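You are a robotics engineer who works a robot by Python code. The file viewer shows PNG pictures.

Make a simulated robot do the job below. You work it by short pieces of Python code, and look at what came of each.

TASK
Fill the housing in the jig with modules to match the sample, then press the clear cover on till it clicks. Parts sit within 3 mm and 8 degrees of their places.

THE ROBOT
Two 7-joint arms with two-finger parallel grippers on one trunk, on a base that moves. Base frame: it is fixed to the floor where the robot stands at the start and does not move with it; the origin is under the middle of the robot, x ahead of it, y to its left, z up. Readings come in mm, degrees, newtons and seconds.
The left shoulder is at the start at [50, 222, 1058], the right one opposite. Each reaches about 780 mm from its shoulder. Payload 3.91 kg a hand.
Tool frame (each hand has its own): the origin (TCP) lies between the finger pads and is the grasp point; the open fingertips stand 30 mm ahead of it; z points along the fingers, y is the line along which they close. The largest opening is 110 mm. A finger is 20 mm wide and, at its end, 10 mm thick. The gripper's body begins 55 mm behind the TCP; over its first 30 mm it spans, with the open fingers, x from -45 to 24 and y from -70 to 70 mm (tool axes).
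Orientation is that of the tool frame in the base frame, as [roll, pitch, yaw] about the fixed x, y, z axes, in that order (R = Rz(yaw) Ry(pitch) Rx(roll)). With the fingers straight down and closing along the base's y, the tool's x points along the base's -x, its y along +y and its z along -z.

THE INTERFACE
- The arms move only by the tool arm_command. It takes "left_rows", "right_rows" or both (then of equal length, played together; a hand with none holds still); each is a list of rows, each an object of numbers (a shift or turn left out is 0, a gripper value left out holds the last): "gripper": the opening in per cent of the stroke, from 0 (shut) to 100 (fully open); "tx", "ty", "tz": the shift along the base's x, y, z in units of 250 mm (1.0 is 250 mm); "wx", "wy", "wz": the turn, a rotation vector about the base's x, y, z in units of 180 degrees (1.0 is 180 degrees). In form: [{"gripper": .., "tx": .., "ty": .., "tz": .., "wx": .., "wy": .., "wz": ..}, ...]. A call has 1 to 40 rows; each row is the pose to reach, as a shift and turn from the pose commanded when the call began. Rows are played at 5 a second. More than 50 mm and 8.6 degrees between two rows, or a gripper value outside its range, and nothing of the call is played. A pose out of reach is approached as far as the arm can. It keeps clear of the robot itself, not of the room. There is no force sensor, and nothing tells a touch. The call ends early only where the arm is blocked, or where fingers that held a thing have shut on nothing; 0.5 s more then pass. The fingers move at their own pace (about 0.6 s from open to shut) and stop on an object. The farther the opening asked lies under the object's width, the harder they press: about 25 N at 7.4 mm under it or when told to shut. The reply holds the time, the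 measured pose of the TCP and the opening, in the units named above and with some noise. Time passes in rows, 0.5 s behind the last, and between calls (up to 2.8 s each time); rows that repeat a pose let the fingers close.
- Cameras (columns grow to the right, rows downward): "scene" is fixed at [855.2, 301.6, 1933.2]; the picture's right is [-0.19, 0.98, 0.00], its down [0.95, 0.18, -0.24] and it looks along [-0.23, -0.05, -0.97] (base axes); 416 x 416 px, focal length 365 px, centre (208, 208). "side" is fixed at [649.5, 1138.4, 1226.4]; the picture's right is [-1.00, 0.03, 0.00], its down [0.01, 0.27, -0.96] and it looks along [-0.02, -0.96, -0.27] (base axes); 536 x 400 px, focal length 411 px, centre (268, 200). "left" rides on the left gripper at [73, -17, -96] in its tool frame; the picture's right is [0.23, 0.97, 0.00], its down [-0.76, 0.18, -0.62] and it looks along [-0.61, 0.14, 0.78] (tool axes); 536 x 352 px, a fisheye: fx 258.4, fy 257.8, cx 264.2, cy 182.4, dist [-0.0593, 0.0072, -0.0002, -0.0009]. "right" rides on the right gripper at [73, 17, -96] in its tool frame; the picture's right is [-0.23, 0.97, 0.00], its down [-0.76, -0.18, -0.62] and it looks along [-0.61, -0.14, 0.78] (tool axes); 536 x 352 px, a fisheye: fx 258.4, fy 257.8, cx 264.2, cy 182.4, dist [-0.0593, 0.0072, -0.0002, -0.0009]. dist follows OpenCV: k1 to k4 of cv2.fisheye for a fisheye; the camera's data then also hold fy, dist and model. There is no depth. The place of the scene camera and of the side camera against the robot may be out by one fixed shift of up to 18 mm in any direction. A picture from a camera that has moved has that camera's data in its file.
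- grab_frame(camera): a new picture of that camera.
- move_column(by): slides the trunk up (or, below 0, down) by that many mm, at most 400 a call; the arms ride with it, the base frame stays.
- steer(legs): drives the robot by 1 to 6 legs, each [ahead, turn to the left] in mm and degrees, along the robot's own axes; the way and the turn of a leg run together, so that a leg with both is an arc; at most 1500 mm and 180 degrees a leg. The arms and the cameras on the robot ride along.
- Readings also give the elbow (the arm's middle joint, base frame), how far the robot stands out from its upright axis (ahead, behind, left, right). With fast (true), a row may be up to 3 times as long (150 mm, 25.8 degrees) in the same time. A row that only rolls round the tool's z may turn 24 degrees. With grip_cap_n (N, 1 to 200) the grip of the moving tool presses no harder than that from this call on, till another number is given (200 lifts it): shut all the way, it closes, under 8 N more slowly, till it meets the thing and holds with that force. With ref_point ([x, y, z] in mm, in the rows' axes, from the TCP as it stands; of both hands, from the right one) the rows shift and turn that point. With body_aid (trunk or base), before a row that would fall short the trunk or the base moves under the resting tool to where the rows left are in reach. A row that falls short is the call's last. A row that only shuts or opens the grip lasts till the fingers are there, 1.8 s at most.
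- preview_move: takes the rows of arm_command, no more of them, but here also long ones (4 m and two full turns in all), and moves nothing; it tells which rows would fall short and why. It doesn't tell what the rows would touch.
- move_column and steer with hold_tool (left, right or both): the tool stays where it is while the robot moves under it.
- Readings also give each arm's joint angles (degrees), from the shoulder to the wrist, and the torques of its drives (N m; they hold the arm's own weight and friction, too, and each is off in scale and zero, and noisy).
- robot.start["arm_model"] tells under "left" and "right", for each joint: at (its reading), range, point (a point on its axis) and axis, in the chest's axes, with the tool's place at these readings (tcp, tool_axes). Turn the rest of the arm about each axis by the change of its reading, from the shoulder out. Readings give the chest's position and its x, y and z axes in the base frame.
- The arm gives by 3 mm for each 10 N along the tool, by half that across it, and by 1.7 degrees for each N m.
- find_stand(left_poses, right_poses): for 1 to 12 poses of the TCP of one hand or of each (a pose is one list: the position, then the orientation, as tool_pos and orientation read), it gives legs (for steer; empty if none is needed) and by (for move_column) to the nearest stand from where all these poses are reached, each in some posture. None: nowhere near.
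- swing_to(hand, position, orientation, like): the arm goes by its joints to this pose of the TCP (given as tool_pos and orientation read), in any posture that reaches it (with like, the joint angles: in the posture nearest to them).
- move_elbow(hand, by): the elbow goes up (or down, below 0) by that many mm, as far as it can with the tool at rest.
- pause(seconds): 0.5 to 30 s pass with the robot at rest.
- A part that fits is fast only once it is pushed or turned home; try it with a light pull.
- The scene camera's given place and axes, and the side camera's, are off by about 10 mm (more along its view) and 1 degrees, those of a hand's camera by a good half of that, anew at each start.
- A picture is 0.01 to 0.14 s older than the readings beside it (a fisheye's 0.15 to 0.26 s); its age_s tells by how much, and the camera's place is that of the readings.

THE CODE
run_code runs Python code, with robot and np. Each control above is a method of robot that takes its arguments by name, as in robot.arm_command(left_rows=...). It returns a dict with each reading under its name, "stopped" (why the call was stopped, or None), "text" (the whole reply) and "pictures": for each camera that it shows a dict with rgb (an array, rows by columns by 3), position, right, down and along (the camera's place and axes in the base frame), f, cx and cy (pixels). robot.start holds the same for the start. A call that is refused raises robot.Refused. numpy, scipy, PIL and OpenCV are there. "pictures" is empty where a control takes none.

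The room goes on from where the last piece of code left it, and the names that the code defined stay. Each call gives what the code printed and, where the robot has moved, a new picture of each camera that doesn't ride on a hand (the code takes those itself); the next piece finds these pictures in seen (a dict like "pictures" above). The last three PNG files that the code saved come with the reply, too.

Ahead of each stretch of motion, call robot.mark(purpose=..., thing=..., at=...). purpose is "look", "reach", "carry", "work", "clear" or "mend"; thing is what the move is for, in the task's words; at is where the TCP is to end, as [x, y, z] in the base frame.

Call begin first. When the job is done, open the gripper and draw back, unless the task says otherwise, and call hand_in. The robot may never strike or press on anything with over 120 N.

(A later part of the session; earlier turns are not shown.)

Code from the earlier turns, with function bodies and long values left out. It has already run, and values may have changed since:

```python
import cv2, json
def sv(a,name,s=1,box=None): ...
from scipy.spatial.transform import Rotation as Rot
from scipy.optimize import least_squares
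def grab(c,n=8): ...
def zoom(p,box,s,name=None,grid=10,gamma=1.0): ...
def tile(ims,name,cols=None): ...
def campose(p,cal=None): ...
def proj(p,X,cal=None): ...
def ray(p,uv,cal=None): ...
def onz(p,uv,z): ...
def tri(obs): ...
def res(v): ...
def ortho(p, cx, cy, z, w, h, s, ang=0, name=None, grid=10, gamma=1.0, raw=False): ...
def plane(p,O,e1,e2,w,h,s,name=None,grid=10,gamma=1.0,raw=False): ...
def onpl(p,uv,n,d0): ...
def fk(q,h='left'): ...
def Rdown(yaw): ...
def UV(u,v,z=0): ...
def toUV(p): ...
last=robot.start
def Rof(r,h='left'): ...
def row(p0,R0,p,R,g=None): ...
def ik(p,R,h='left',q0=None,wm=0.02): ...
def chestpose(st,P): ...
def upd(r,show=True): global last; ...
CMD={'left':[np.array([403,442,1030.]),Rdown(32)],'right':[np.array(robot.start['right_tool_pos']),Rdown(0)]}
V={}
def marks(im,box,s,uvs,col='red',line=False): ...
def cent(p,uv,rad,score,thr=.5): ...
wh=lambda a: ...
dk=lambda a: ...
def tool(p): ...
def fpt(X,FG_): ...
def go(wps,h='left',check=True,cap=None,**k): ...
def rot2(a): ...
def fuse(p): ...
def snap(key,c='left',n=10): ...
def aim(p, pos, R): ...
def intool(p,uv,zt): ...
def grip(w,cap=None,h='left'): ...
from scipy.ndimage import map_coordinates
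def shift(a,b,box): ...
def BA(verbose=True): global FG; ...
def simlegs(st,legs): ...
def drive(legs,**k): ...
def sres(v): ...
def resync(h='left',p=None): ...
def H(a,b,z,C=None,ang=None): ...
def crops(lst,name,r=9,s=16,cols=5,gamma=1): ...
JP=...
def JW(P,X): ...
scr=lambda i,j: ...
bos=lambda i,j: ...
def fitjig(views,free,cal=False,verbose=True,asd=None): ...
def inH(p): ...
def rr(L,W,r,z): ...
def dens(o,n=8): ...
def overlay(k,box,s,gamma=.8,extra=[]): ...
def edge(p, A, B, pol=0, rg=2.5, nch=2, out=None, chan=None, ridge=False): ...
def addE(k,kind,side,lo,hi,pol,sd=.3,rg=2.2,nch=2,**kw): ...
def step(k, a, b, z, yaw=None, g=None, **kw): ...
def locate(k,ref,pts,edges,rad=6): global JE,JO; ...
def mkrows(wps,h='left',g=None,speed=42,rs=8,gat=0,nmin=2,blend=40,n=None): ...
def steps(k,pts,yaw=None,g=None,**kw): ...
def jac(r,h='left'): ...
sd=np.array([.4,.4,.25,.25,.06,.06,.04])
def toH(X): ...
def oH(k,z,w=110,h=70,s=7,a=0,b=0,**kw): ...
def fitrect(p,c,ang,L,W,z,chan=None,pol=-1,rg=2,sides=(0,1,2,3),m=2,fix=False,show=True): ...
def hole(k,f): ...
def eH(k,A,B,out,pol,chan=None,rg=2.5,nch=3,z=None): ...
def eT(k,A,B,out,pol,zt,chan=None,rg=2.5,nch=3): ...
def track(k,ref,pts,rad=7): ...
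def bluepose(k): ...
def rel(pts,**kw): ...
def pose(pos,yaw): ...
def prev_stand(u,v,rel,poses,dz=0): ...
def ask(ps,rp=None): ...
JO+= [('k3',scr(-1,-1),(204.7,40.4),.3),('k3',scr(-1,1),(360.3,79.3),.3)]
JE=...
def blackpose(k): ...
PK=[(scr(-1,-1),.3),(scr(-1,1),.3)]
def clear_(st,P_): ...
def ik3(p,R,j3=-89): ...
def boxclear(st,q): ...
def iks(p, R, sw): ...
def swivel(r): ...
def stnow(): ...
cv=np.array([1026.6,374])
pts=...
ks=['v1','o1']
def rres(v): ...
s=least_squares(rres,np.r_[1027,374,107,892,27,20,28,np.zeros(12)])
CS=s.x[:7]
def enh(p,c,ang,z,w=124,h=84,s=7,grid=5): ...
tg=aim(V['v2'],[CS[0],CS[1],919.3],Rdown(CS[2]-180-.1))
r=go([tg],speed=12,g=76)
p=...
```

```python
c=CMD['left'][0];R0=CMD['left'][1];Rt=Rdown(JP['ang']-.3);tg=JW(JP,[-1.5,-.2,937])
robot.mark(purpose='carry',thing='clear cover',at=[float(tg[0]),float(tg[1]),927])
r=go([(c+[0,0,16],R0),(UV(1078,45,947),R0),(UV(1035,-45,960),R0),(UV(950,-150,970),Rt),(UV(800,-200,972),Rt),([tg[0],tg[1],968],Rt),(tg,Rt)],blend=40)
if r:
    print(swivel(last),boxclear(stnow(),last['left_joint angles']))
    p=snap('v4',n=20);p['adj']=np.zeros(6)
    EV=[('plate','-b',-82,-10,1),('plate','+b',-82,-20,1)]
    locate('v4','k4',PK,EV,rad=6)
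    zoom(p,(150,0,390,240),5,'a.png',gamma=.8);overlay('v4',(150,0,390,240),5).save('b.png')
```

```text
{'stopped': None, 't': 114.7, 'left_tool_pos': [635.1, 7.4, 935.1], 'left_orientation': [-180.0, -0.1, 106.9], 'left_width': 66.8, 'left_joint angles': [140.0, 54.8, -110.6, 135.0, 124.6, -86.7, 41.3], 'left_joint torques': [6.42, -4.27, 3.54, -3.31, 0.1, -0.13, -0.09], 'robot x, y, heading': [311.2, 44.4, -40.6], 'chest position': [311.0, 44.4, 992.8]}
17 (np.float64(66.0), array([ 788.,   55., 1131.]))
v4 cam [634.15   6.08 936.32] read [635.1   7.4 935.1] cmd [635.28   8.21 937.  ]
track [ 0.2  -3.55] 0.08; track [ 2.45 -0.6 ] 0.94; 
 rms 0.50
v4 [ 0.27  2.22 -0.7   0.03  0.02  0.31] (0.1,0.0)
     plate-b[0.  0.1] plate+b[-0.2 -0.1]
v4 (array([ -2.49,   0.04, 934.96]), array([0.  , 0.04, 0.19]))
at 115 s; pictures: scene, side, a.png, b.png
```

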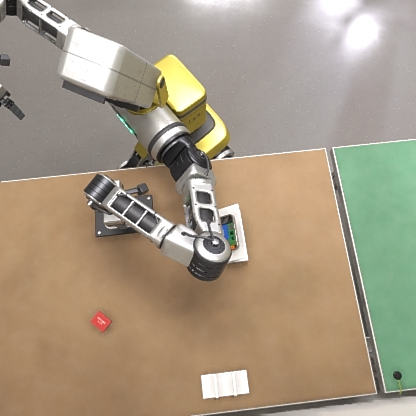

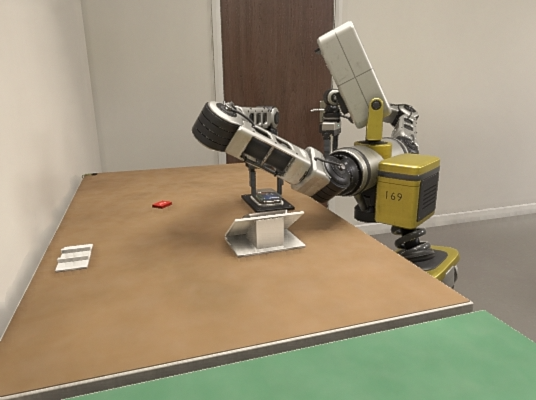

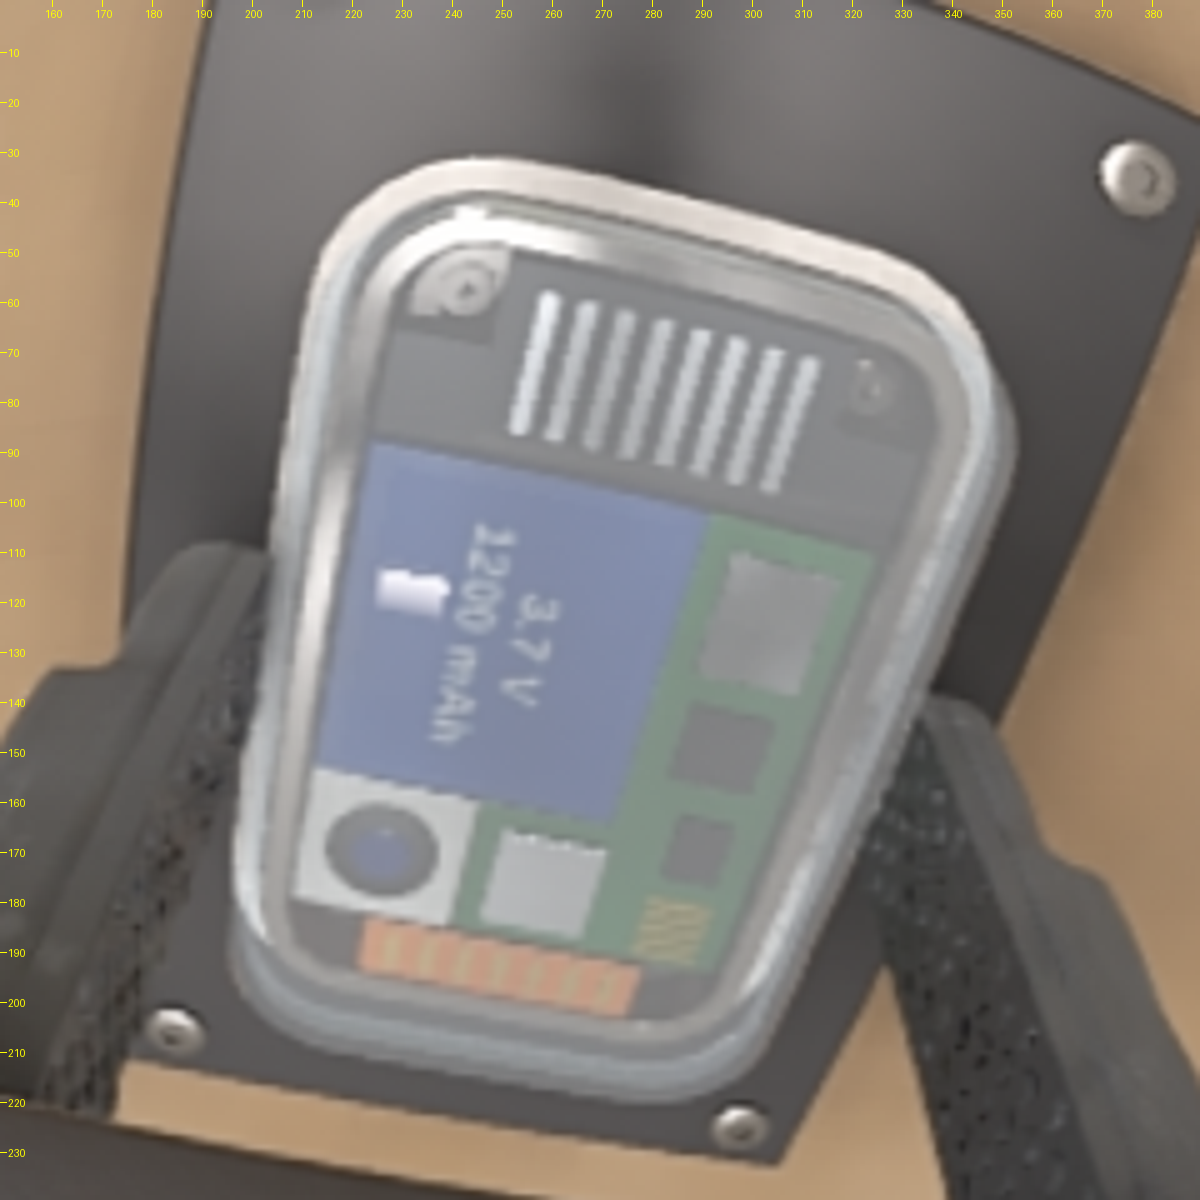

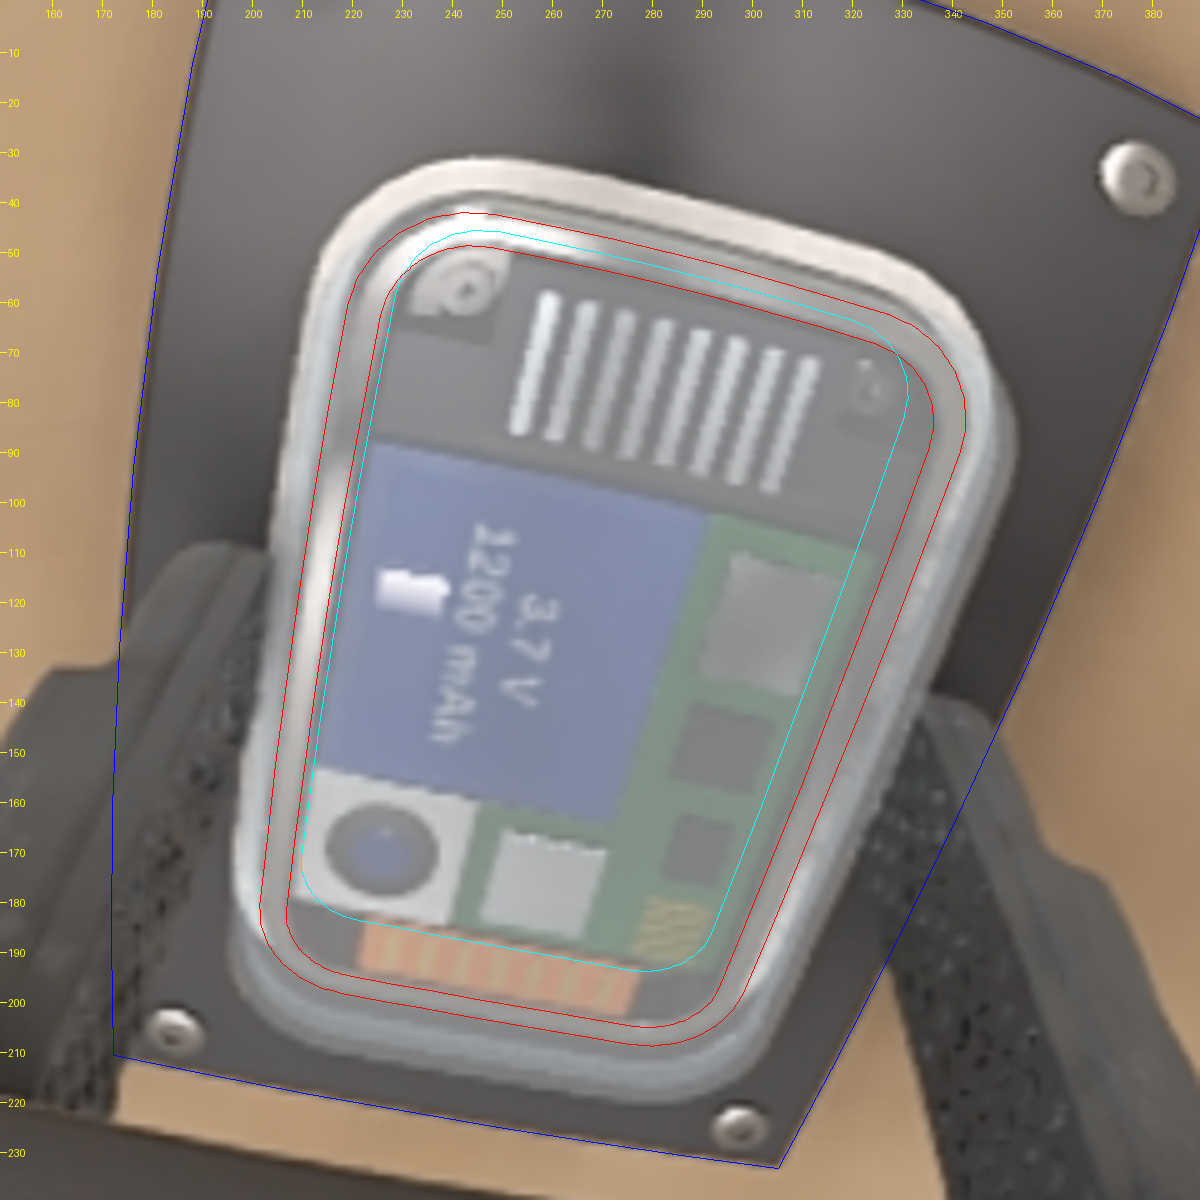

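```python
p=V['v4']
JO+=[('v4',scr(1,-1),(184.4,205.7),.4),('v4',scr(1,1),(297.3,225),.4),('v4',bos(-1,-1),hole('v4',bos(-1,-1)),.3)]
EV=[('plate','-b',-75,-10,1),('plate','+b',-82,-20,1),('plate','+a',-48,50,1),('plate','+b',45,82,1),('out','+a',-16,16,-1),('in','-b',-20,14,1),('in','-a',-16,-8,1,.3,2,1)]
JE=[e for e in JE if e[0]!='v4']
for a in EV: addE('v4',*a)
fitjig(['v4'],[]);print(inH(p))
BR=[-1,0,1]
def coverpose(k,zt=24.5):
    o=dict(far=eT(k,(-53.7,-18),(-53.7,18),(-1,0),-1,zt,rg=2.5)[:,0],
      near=eT(k,(50.7,-18),(50.7,18),(1,0),-1,zt+6,BR,rg=2)[:,0],
      right=eT(k,(-38,33.8),(36,33.8),(0,1),-1,zt,[0,0,1],rg=2,nch=4)[:,1],
      left=eT(k,(-38,-33.4),(36,-33.4),(0,-1),-1,zt,BR,rg=2,nch=4)[:,1])
    print(k,o)
coverpose('v3');coverpose('v4')
t,R=tool(p);yw=Rot.from_matrix(R@Rdown(0).T).as_euler('xyz',degrees=True)[2]
def enh2(p,c,ang,z,w=124,h=84,s=7,grid=5):
    q=dict(p);a=p['rgb'];m=(a[...,2]-a[...,0]);g=a.mean(2)
    q['rgb']=np.stack([g-4*m,g,g+4*m],-1);return ortho(q,c[0],c[1],z,w,h,s,ang,grid=grid)
tile([enh2(p,t+R@[0,0,z],yw,t[2]-z) for z in(24.5,30.5)],'a.png')
```

```text
rms 1.13
v4 [ 0.06  1.39 -0.61  0.2  -0.05  0.45] (0.4,-0.3) (0.2,-0.2) (-0.2,-0.1) (-1.4,-0.3)
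     plate-b[0.4 0.2] plate+b[-0.1  0. ] plate+a[ 0.2 -0. ] plate+b[-0.1 -0. ] out+a[-0.2 -0.1] in-b[0.1 0.1] in-a[-0.4]
(array([ -2.03,  -0.03, 934.9 ]), array([0.12, 0.18, 0.33]))
v3 {'far': array([-51.52, -51.5 , -51.48]), 'near': array([50.55, 50.45, 50.45]), 'right': array([33.41, 33.56, 33.63, 33.75]), 'left': array([-33.05, -32.32, -32.39, -32.93])}
v4 {'far': array([-53.24, -53.24, -53.33]), 'near': array([50.5 , 50.3 , 50.24]), 'right': array([33.34, 33.49, 33.63, 33.58]), 'left': array([-32.7 , -32.59, -32.39, -32.74])}
at 115 s; pictures: a.png
```

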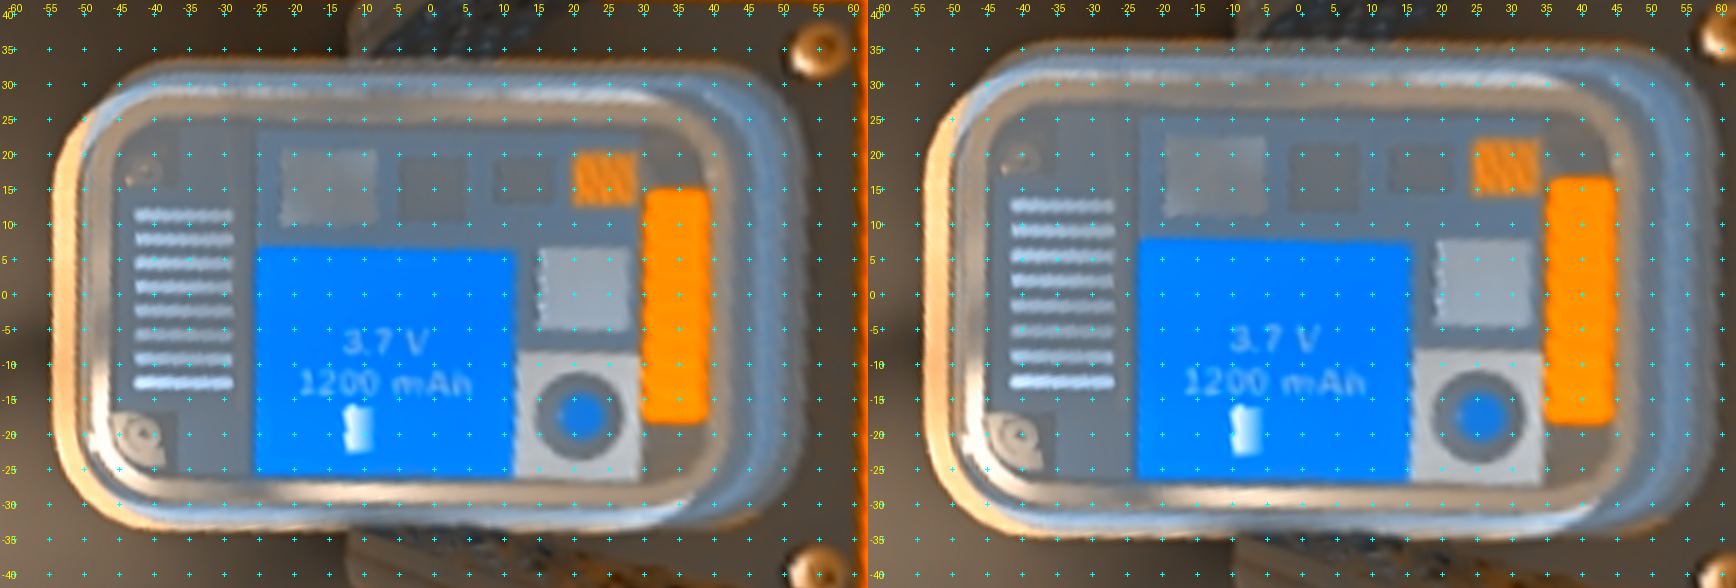

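```python
T0=np.array(last['left_joint torques'])
def force(ref):
    J=jac(last);dt=np.array(last['left_joint torques'])-ref;A=J[:,:3]+np.cross(J[:,3:],[0,0,-.028])
    F=np.linalg.lstsq(A/sd[:,None],-dt/sd,rcond=None)[0];return np.r_[F[:2]@rot2(JP['ang']),F[2]]
steps('v4',[(-1.45,-.2,932.5),(-1.45,-.2,927.2)],speed=3.5)
p=snap('v5',n=20)
PV=[(scr(-1,1),.3),(scr(1,1),.3),(scr(1,-1),.3)]
locate('v5','v4',PV,EV[:4]+EV[5:],rad=5);coverpose('v5');print('force',force(T0))
zoom(p,(170,20,380,240),6,'a.png',gamma=.8)
```

```text
{'stopped': None, 't': 116.2, 'left_tool_pos': [634.9, 7.8, 929.9], 'left_orientation': [179.9, 0.1, 106.8], 'left_width': 66.8, 'left_joint angles': [139.2, 54.8, -111.0, 135.9, 123.4, -85.8, 42.0], 'left_joint torques': [6.32, -3.59, 3.05, -2.29, 0.23, 0.11, -0.08], 'robot x, y, heading': [311.2, 44.4, -40.6], 'chest position': [311.0, 44.5, 992.8]}
v5 cam [634.56   6.89 929.49] read [634.9   7.8 929.9] cmd [635.29   7.6  929.3 ]
track [-1.4  1.2] 0.99; track [-1.85  1.1 ] 0.95; track [-2.15  1.35] 0.97; 
 rms 0.91
v5 [-0.08  0.74 -0.66 -0.17  0.13  0.39] (-0.2,0.0) (-0.3,0.1) (-0.1,0.0)
     plate-b[-0.2 -0.3] plate+b[-0.2 -0. ] plate+a[ 0.1 -0.3] plate+b[-0. -0.] in-b[0.7 0.7] in-a[0.2]
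v5 (array([ -1.49,  -0.63, 929.13]), array([-0.11, -0.2 ,  0.27]))
v5 {'far': array([-52.24, -52.32, -52.4 ]), 'near': array([50.85, 50.4 , 50.45]), 'right': array([32.75, 33.43, 33.8 , 32.72]), 'left': array([-32.58, -32.53, -32.39, -32.64])}
force [-0.3   1.2   3.26]
at 116 s; pictures: scene, side, a.png
```

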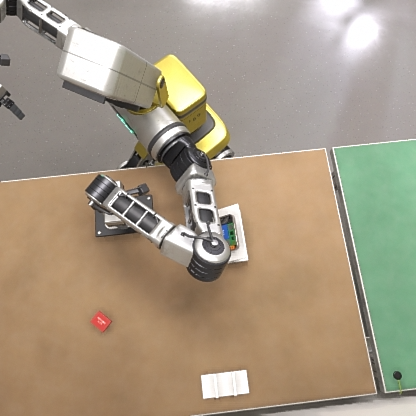

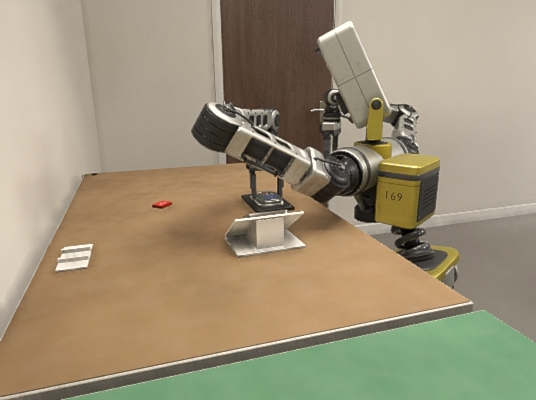

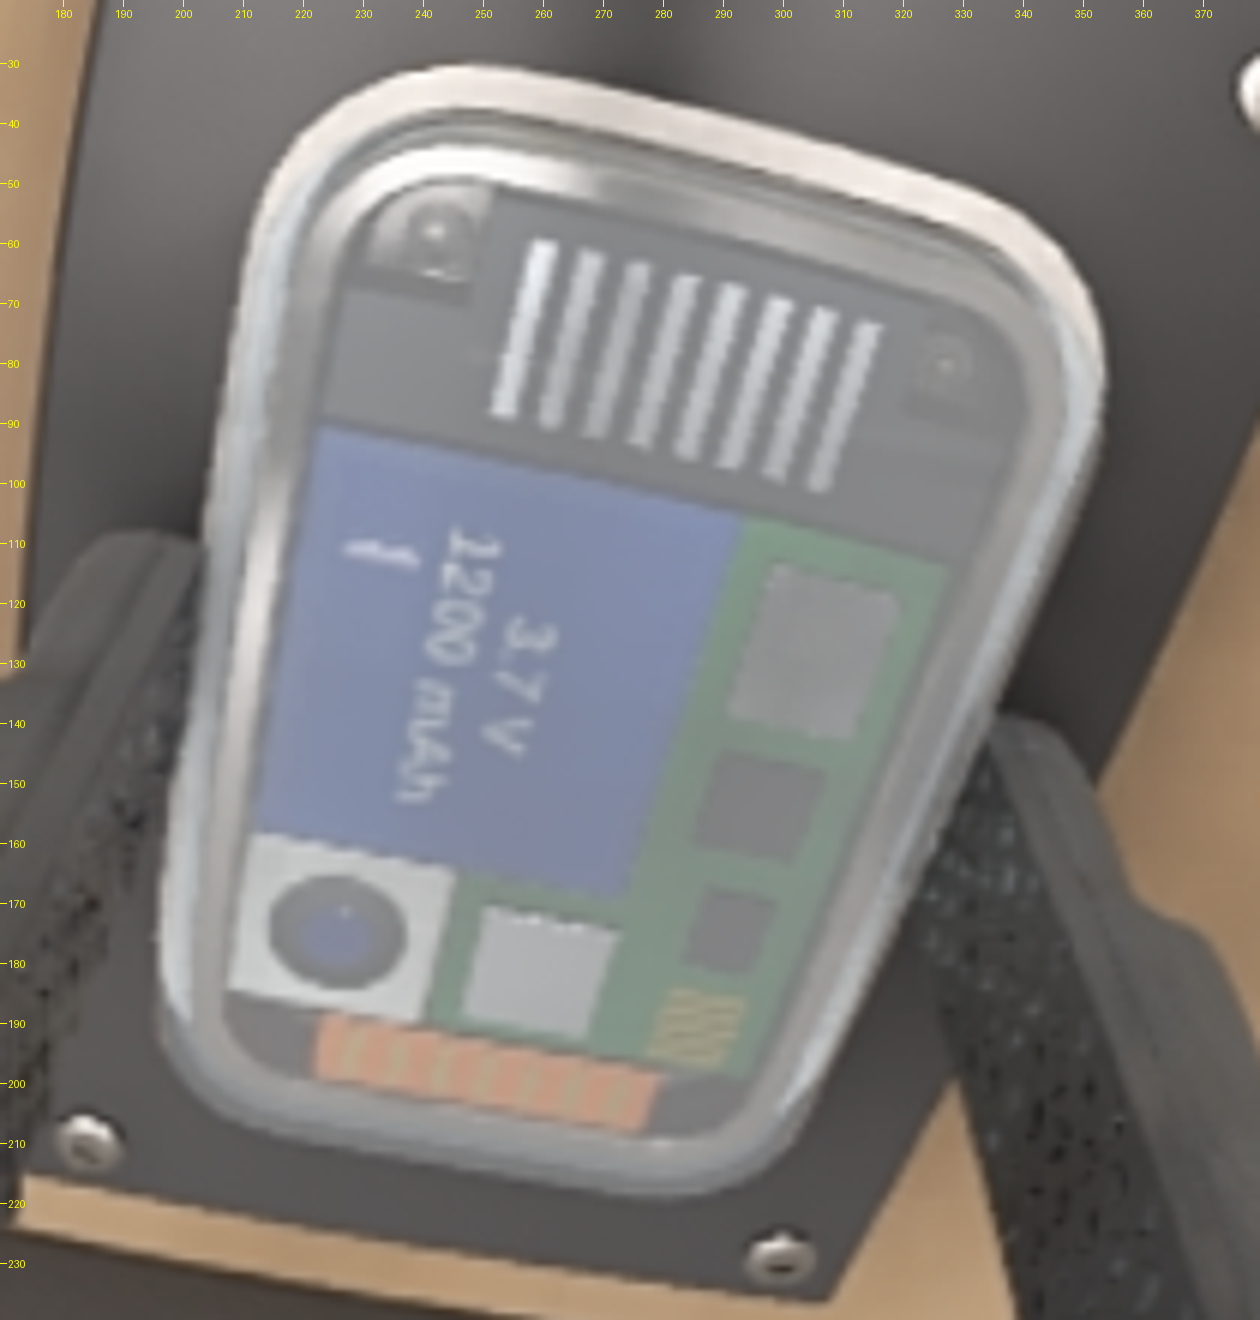

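```python
def covercurve(k,L,W,r,zt,cx=-1.45,cy=.2,ang=.3):
    t,R=tool(V[k]);X=rr(L,W,r,zt);X[:,:2]=X[:,:2]@rot2(ang).T+[cx,cy];return toH(t+X@R.T)
def sharp(k,z,w=120,h=80,s=12,a=0,b=0,grid=5):
    q=dict(V[k]);x=q['rgb'].astype(np.float32);g=x.mean(2,keepdims=True);x=g+2.5*(x-g);q['rgb']=128+(x-cv2.GaussianBlur(x,(0,0),6)*.6-60)*2.2
    return ortho(q,*JW(JP,[a,b,z]),w,h,s,JP['ang'],grid=grid)
sharp('v5',JP['zr']).save('a.png')
def prof(k,A,B,n,z,lo=-6,hi=6):
    X=np.linspace(A,B,40);o=np.arange(lo,hi+.01,.5);Q=X[:,None]+o[None,:,None]*np.array(n);uv=proj(V[k],JW(JP,np.concatenate([Q,np.full(Q.shape[:2]+(1,),z)],-1)))
    c=np.array([map_coordinates(V[k]['rgb'][...,i],[uv[...,1],uv[...,0]],order=3).mean(0) for i in range(3)])
    print(k,'pos',(np.array(A)@np.abs(n)+o*np.sum(n)));print('  lum',c.mean(0).round().astype(int));print('  b-r',(c[2]-c[0]).round().astype(int))
z=JP['zr']
prof('v5',(-50,-17),(-50,-10),(-1,0),z,-4,5);prof('v5',(50,-15),(50,15),(1,0),z,-4,8)
for a0 in(-36,20): prof('v5',(a0,31),(a0+14,31),(0,1),z,-4,6);prof('v5',(a0,-31),(a0+14,-31),(0,-1),z,-4,6)
tile([zoom(V[k],(190,175,320,235),7,gamma=.7) for k in('v4','v5')],'b.png')
```

```text
v5 pos [-46.  -46.5 -47.  -47.5 -48.  -48.5 -49.  -49.5 -50.  -50.5 -51.  -51.5 -52.  -52.5 -53.  -53.5 -54.  -54.5 -55. ]
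  lum [107 145 210 215 212 213 199 155 129 133 128 109  98 151 199 200 201 203 208]
  b-r [  0  -2  -4  -5  -6  -6  -7  -7  -7  -7  -8  -9 -11 -13 -15 -17 -17 -17 -17]
v5 pos [46.  46.5 47.  47.5 48.  48.5 49.  49.5 50.  50.5 51.  51.5 52.  52.5 53.  53.5 54.  54.5 55.  55.5 56.  56.5 57.  57.5 58. ]
  lum [125 128 134 138 138 136 135 135 133 131 130 128 123 116 109 106 105 104  99  87  74  65  63  63  64]
  b-r [-30 -20 -12  -8  -5  -4  -3  -1   1   2   3   4   4   3   2   1   1   0   0  -1  -1  -2  -2  -2  -3]
v5 pos [27.  27.5 28.  28.5 29.  29.5 30.  30.5 31.  31.5 32.  32.5 33.  33.5 34.  34.5 35.  35.5 36.  36.5 37. ]
  lum [112 112 117 125 132 136 136 135 140 153 163 164 159 143 114  97  73  48  37  39  41]
  b-r [ 1  0 -1 -2 -3 -4 -4 -4 -1  2  5  5  3  0 -3 -6 -7 -6 -4 -3 -3]
v5 pos [-27.  -27.5 -28.  -28.5 -29.  -29.5 -30.  -30.5 -31.  -31.5 -32.  -32.5 -33.  -33.5 -34.  -34.5 -35.  -35.5 -36.  -36.5 -37. ]
  lum [118 111 114 125 132 133 132 132 134 144 165 177 185 189 182 180 159  97  68  69  70]
  b-r [ 7  4  2  0 -1 -1 -1 -2 -1  1  5  8  7  4  1 -2 -5 -5 -4 -3 -3]
v5 pos [27.  27.5 28.  28.5 29.  29.5 30.  30.5 31.  31.5 32.  32.5 33.  33.5 34.  34.5 35.  35.5 36.  36.5 37. ]
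  lum [108 112 120 129 136 138 137 138 147 161 171 174 168 147 114  79  54  45  46  48  48]
  b-r [ 1  0 -2 -3 -4 -5 -4 -3  0  2  3  2  0 -4 -6 -7 -6 -5 -4 -3 -3]
v5 pos [-27.  -27.5 -28.  -28.5 -29.  -29.5 -30.  -30.5 -31.  -31.5 -32.  -32.5 -33.  -33.5 -34.  -34.5 -35.  -35.5 -36.  -36.5 -37. ]
  lum [176 153 134 133 143 148 148 147 144 148 162 174 182 185 182 172 137  90  66  63  65]
  b-r [ 0 -1 -3 -4 -5 -5 -5 -5 -3  0  3  5  4  2  0 -3 -5 -5 -4 -3 -3]
at 116 s; pictures: a.png, b.png
```

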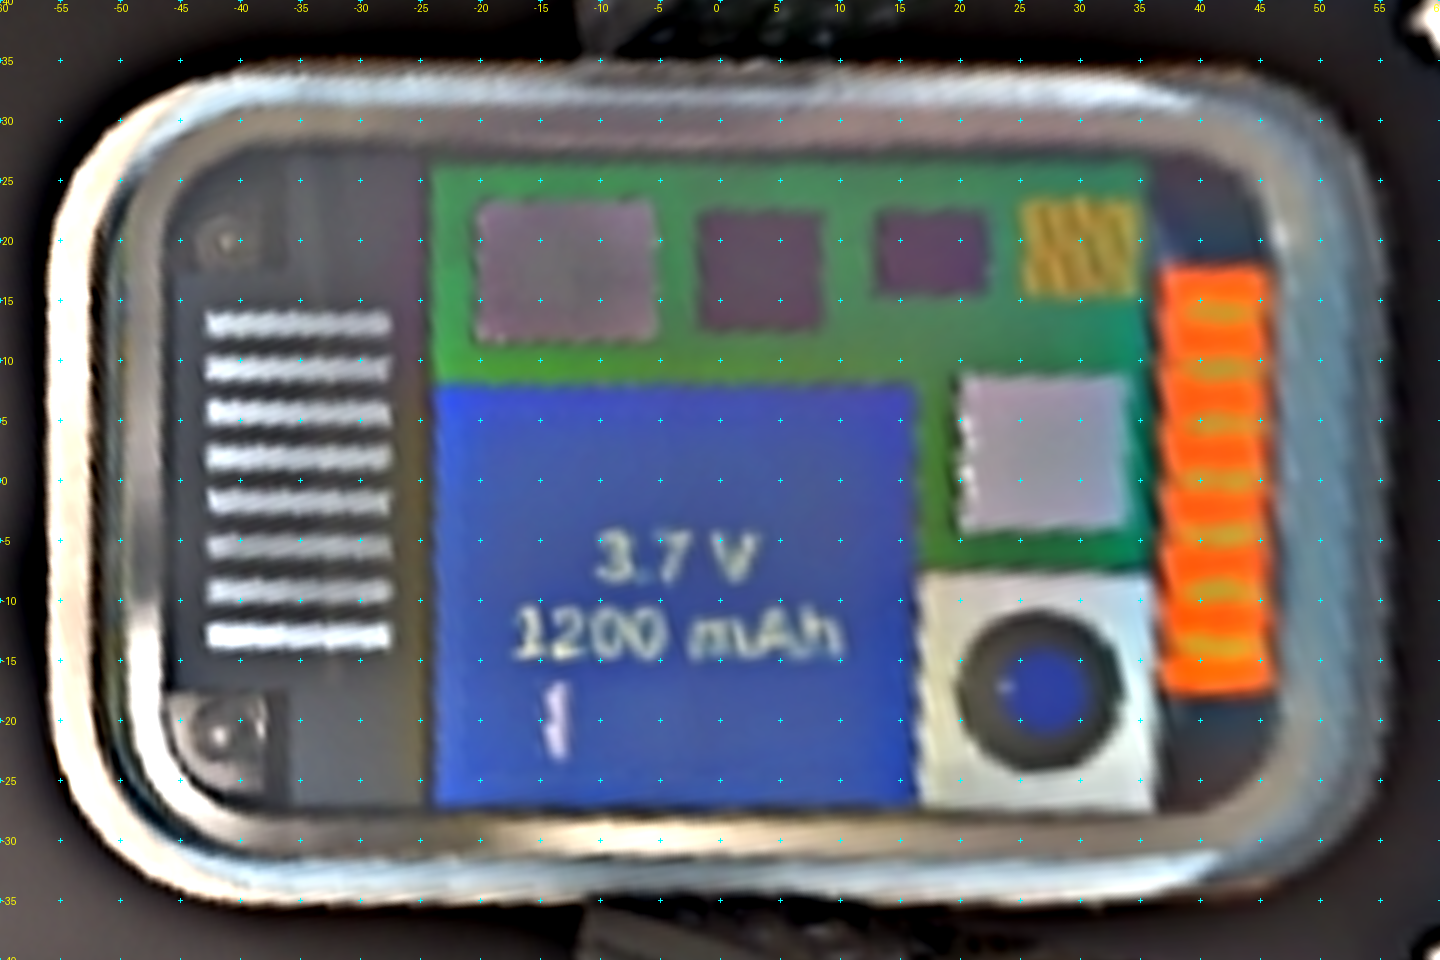

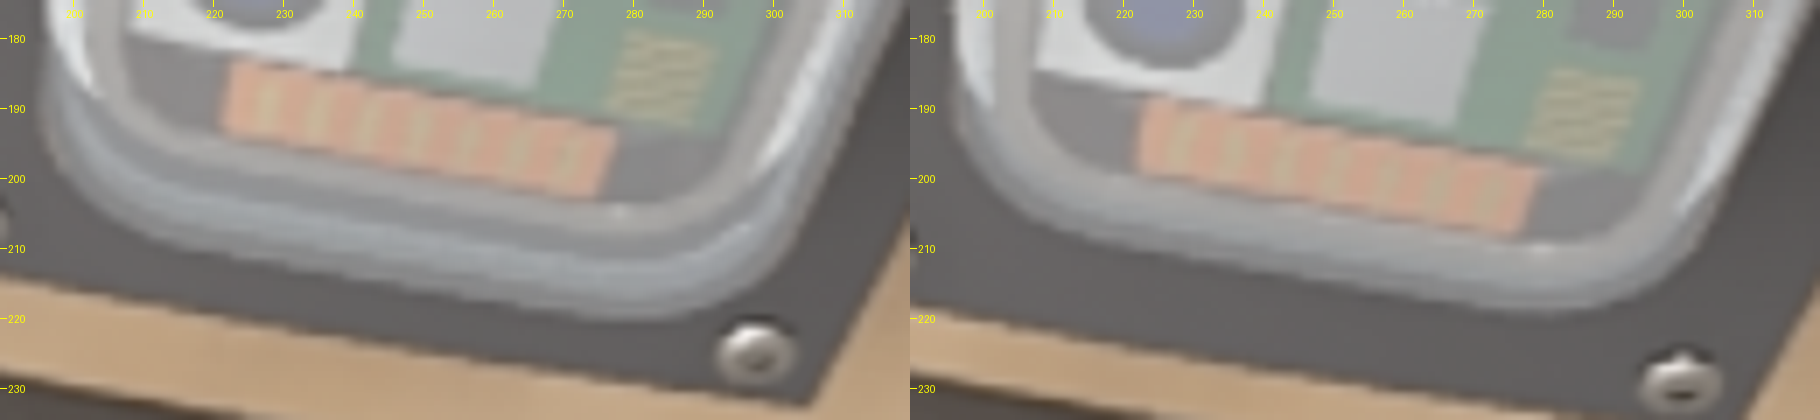

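```python
robot.mark(purpose='work',thing='clear cover',at=[float(v) for v in JW(JP,[-1.7,-.2,926.7])])
rel([(-1.1,.6,.3),(-1.1,.6,-.5)],speed=1.5)
p=snap('v6',n=20)
EV2=EV[:4]+EV[5:]
def coverstate(k,ref):
    V[k]['adj']=V[ref]['adj'].copy()
    locate(k,ref,PV,EV2,rad=5);coverpose(k);print('force',force(T0))
    C=toH(campose(V[k])[0]);e=eH(k,(55,-15),(55,15),(1,0),-1,z=JP['zr'],rg=3.5)[:,0];print('far silhouette',e,'cam',C)
coverstate('v6','v5')
sharp('v6',JP['zr']).save('a.png')
```

```text
{'stopped': None, 't': 117.5, 'left_tool_pos': [635.0, 7.2, 929.1], 'left_orientation': [179.9, 0.2, 106.8], 'left_width': 66.8, 'left_joint angles': [139.2, 55.3, -111.0, 136.0, 123.3, -85.8, 41.7], 'left_joint torques': [6.04, -3.76, 2.77, -2.26, 0.1, -0.38, -0.05], 'robot x, y, heading': [311.2, 44.4, -40.6], 'chest position': [310.9, 44.4, 992.8]}
v6 cam [633.55   7.81 928.43] read [635.    7.2 929.1] cmd [635.54   8.83 928.8 ]
track [ 0.4 -1.2] 1.0; track [-0.55 -1.2 ] 0.94; track [-0.35 -0.6 ] 0.93; 
 rms 1.02
v6 [ 0.63  1.35  0.02 -0.17  0.11  0.4 ] (-0.0,0.0) (-0.1,0.1) (-0.2,-0.1)
     plate-b[-0.3 -0.3] plate+b[-0.2 -0.1] plate+a[ 0.  -0.3] plate+b[-0.1  0. ] in-b[0.9 0.8] in-a[0.1]
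v6 (array([ -2.13,  -0.11, 928.91]), array([-0.11, -0.28,  0.19]))
v6 {'far': array([-52.24, -52.32, -52.4 ]), 'near': array([50.26, 50.  , 49.94]), 'right': array([32.56, 33.49, 33.8 , 33.91]), 'left': array([-32.87, -32.97, -32.74, -32.97])}
force [ 0.93 -0.73  3.44]
far silhouette [54.91 54.81 54.9 ] cam [ -66.93  -15.59 1017.66]
at 118 s; pictures: scene, side, a.png
```

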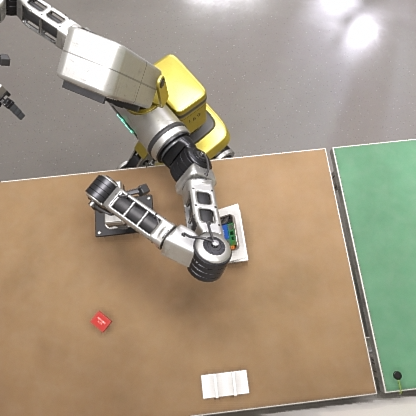

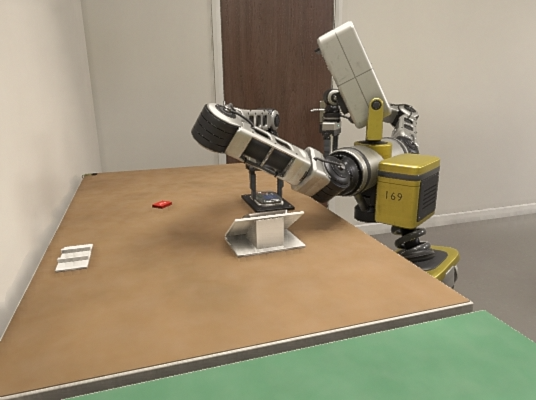

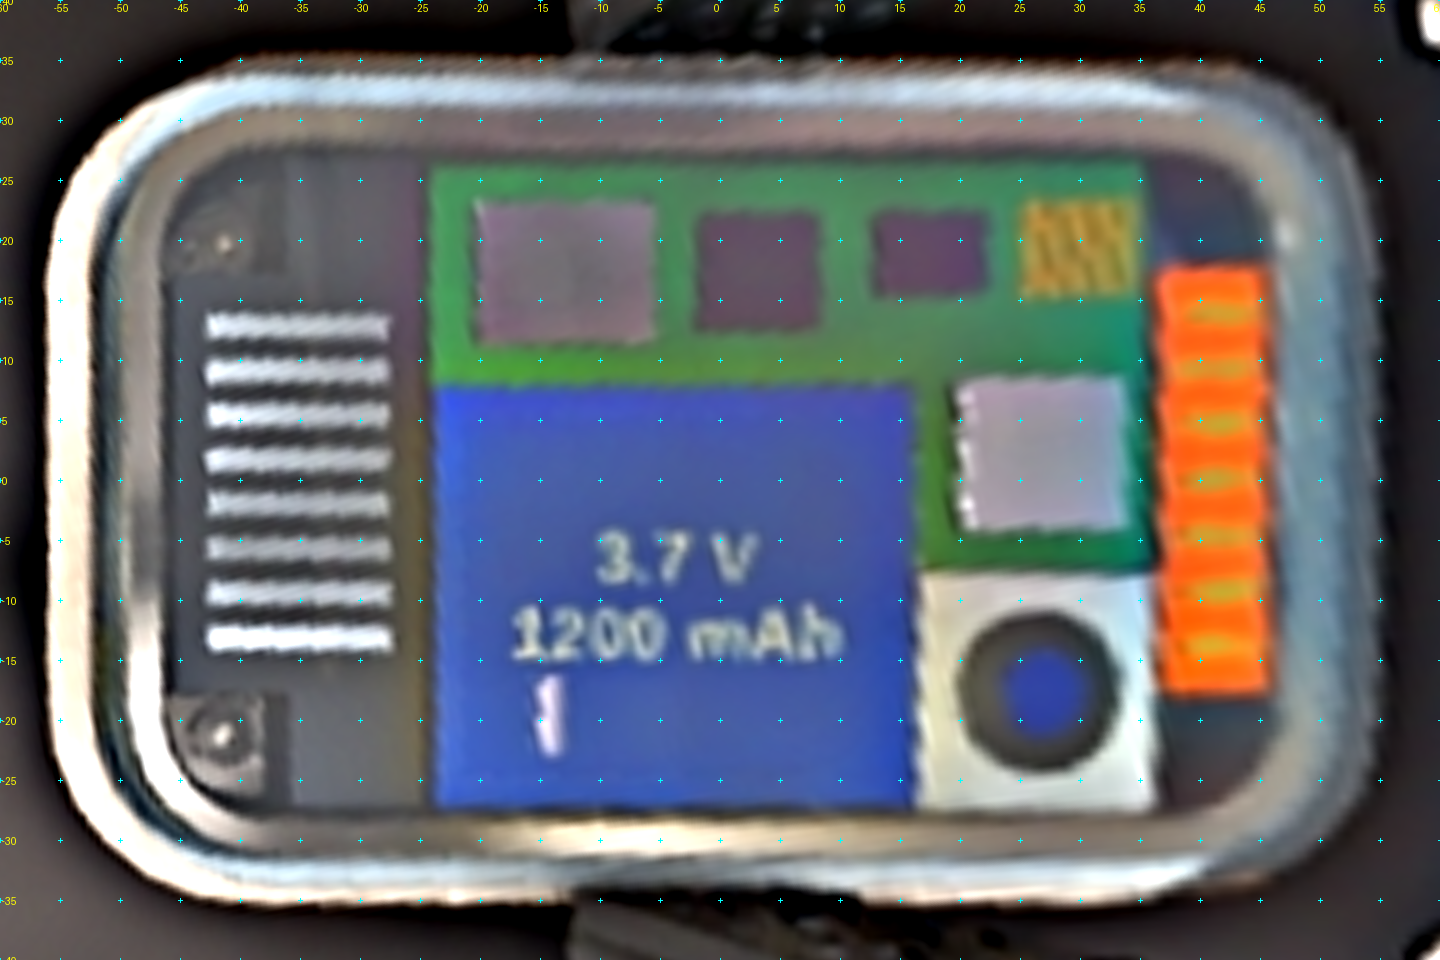

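```python
import inspect
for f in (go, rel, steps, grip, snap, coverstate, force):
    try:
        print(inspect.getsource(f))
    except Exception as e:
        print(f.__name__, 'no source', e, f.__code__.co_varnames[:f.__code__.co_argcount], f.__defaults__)
print(CMD['left'][0], {k:(v if k not in('pictures','text') else '') for k,v in last.items()})
snap('v6b')
coverstate('v6b','v6')
sharp('v6b',3).save('a.png')
```

```text
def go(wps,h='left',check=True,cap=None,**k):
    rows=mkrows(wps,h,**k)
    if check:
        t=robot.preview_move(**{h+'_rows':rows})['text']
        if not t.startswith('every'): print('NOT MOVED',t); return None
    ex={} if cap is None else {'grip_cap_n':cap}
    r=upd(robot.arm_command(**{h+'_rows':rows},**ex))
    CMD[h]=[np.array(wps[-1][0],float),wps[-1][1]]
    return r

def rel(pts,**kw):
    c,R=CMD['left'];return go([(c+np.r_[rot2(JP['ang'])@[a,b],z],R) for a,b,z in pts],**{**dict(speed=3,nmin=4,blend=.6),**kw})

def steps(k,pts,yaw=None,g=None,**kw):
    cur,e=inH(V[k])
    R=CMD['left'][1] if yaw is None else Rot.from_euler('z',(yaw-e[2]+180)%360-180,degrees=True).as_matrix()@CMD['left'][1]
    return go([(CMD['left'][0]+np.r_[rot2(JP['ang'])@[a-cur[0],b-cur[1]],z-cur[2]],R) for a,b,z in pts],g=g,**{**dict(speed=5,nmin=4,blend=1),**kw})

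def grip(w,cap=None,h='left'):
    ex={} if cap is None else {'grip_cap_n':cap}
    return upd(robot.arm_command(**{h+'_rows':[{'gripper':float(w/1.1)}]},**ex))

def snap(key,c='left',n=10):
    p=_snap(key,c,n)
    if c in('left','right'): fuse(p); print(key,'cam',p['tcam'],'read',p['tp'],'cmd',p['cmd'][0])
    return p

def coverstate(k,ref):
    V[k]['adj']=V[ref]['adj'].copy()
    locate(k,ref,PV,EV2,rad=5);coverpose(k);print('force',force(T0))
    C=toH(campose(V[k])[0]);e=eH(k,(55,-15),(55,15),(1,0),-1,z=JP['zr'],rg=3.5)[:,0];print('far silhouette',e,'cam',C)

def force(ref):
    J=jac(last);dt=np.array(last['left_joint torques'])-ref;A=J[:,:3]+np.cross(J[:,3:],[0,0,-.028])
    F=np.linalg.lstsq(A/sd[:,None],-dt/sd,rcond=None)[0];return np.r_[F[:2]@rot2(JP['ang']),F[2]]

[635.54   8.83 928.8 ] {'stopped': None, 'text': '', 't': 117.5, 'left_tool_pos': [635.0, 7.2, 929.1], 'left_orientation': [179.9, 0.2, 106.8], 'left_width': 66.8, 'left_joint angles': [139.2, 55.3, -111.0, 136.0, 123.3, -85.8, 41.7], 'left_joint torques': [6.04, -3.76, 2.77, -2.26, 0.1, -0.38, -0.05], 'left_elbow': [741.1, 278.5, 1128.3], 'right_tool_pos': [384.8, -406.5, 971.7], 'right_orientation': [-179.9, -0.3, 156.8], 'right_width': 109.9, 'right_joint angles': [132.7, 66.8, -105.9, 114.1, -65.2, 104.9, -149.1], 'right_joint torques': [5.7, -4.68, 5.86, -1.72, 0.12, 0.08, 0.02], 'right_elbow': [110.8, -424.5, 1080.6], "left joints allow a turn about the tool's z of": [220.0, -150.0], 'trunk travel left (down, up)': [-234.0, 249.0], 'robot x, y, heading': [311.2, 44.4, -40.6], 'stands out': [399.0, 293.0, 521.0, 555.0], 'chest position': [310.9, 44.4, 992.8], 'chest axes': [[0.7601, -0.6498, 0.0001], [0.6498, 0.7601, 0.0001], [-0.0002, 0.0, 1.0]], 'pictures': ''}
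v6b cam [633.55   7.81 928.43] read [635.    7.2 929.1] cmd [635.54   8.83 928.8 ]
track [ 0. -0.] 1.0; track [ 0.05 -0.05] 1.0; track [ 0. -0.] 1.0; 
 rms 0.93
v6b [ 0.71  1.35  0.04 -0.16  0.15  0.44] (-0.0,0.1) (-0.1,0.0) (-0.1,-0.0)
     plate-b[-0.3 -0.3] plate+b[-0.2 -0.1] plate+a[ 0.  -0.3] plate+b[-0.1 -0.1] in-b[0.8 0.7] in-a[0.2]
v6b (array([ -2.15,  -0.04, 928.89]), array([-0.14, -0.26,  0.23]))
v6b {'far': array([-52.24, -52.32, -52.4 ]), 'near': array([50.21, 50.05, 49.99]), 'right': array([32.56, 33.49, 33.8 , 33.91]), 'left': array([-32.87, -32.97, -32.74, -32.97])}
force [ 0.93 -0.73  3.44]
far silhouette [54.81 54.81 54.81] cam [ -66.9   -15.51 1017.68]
at 118 s; pictures: a.png
```

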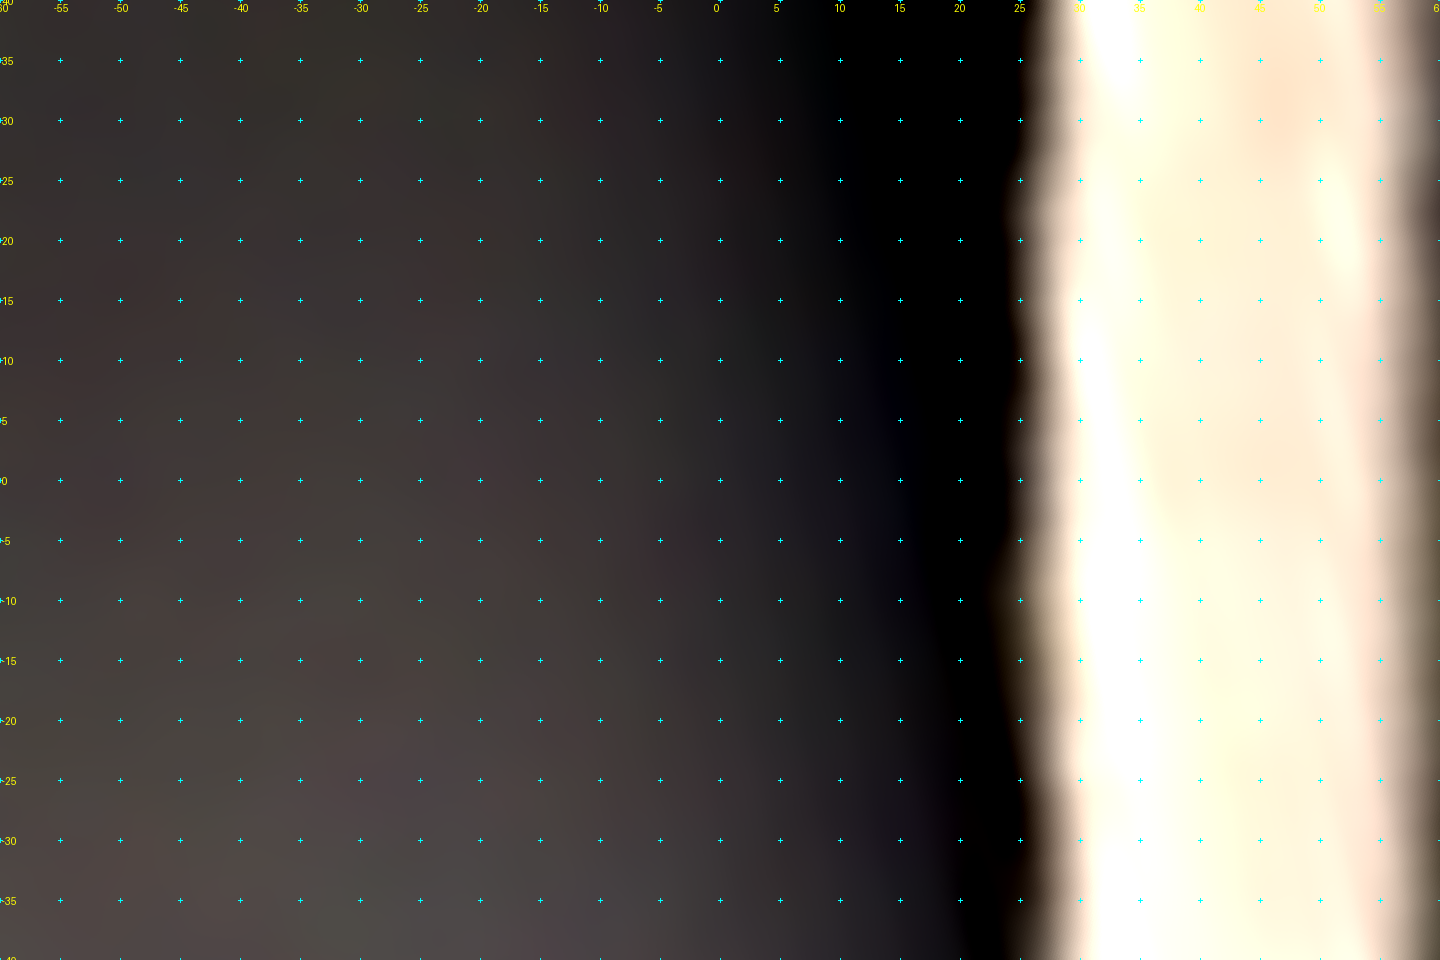

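```python
from PIL import Image
sharp('v6b',903.5).save('a.png')
im=np.clip(V['v6b']['rgb'],0,255).astype('uint8')
Image.fromarray(im).resize((1608,1056),Image.LANCZOS).save('b.png')
ps=grab('side',12)
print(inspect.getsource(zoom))
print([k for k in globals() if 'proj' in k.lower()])
```

```text
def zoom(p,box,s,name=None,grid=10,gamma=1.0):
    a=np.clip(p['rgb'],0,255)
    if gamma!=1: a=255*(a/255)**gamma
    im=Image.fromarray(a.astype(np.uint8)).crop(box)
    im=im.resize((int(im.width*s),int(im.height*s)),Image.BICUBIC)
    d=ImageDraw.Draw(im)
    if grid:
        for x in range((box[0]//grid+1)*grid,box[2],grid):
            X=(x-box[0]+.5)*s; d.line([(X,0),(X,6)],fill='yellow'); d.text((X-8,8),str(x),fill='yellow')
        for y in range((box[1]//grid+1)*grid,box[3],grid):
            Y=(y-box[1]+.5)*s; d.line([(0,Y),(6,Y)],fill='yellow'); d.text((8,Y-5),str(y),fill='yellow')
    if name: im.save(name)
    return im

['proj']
at 118 s; pictures: a.png, b.png
```

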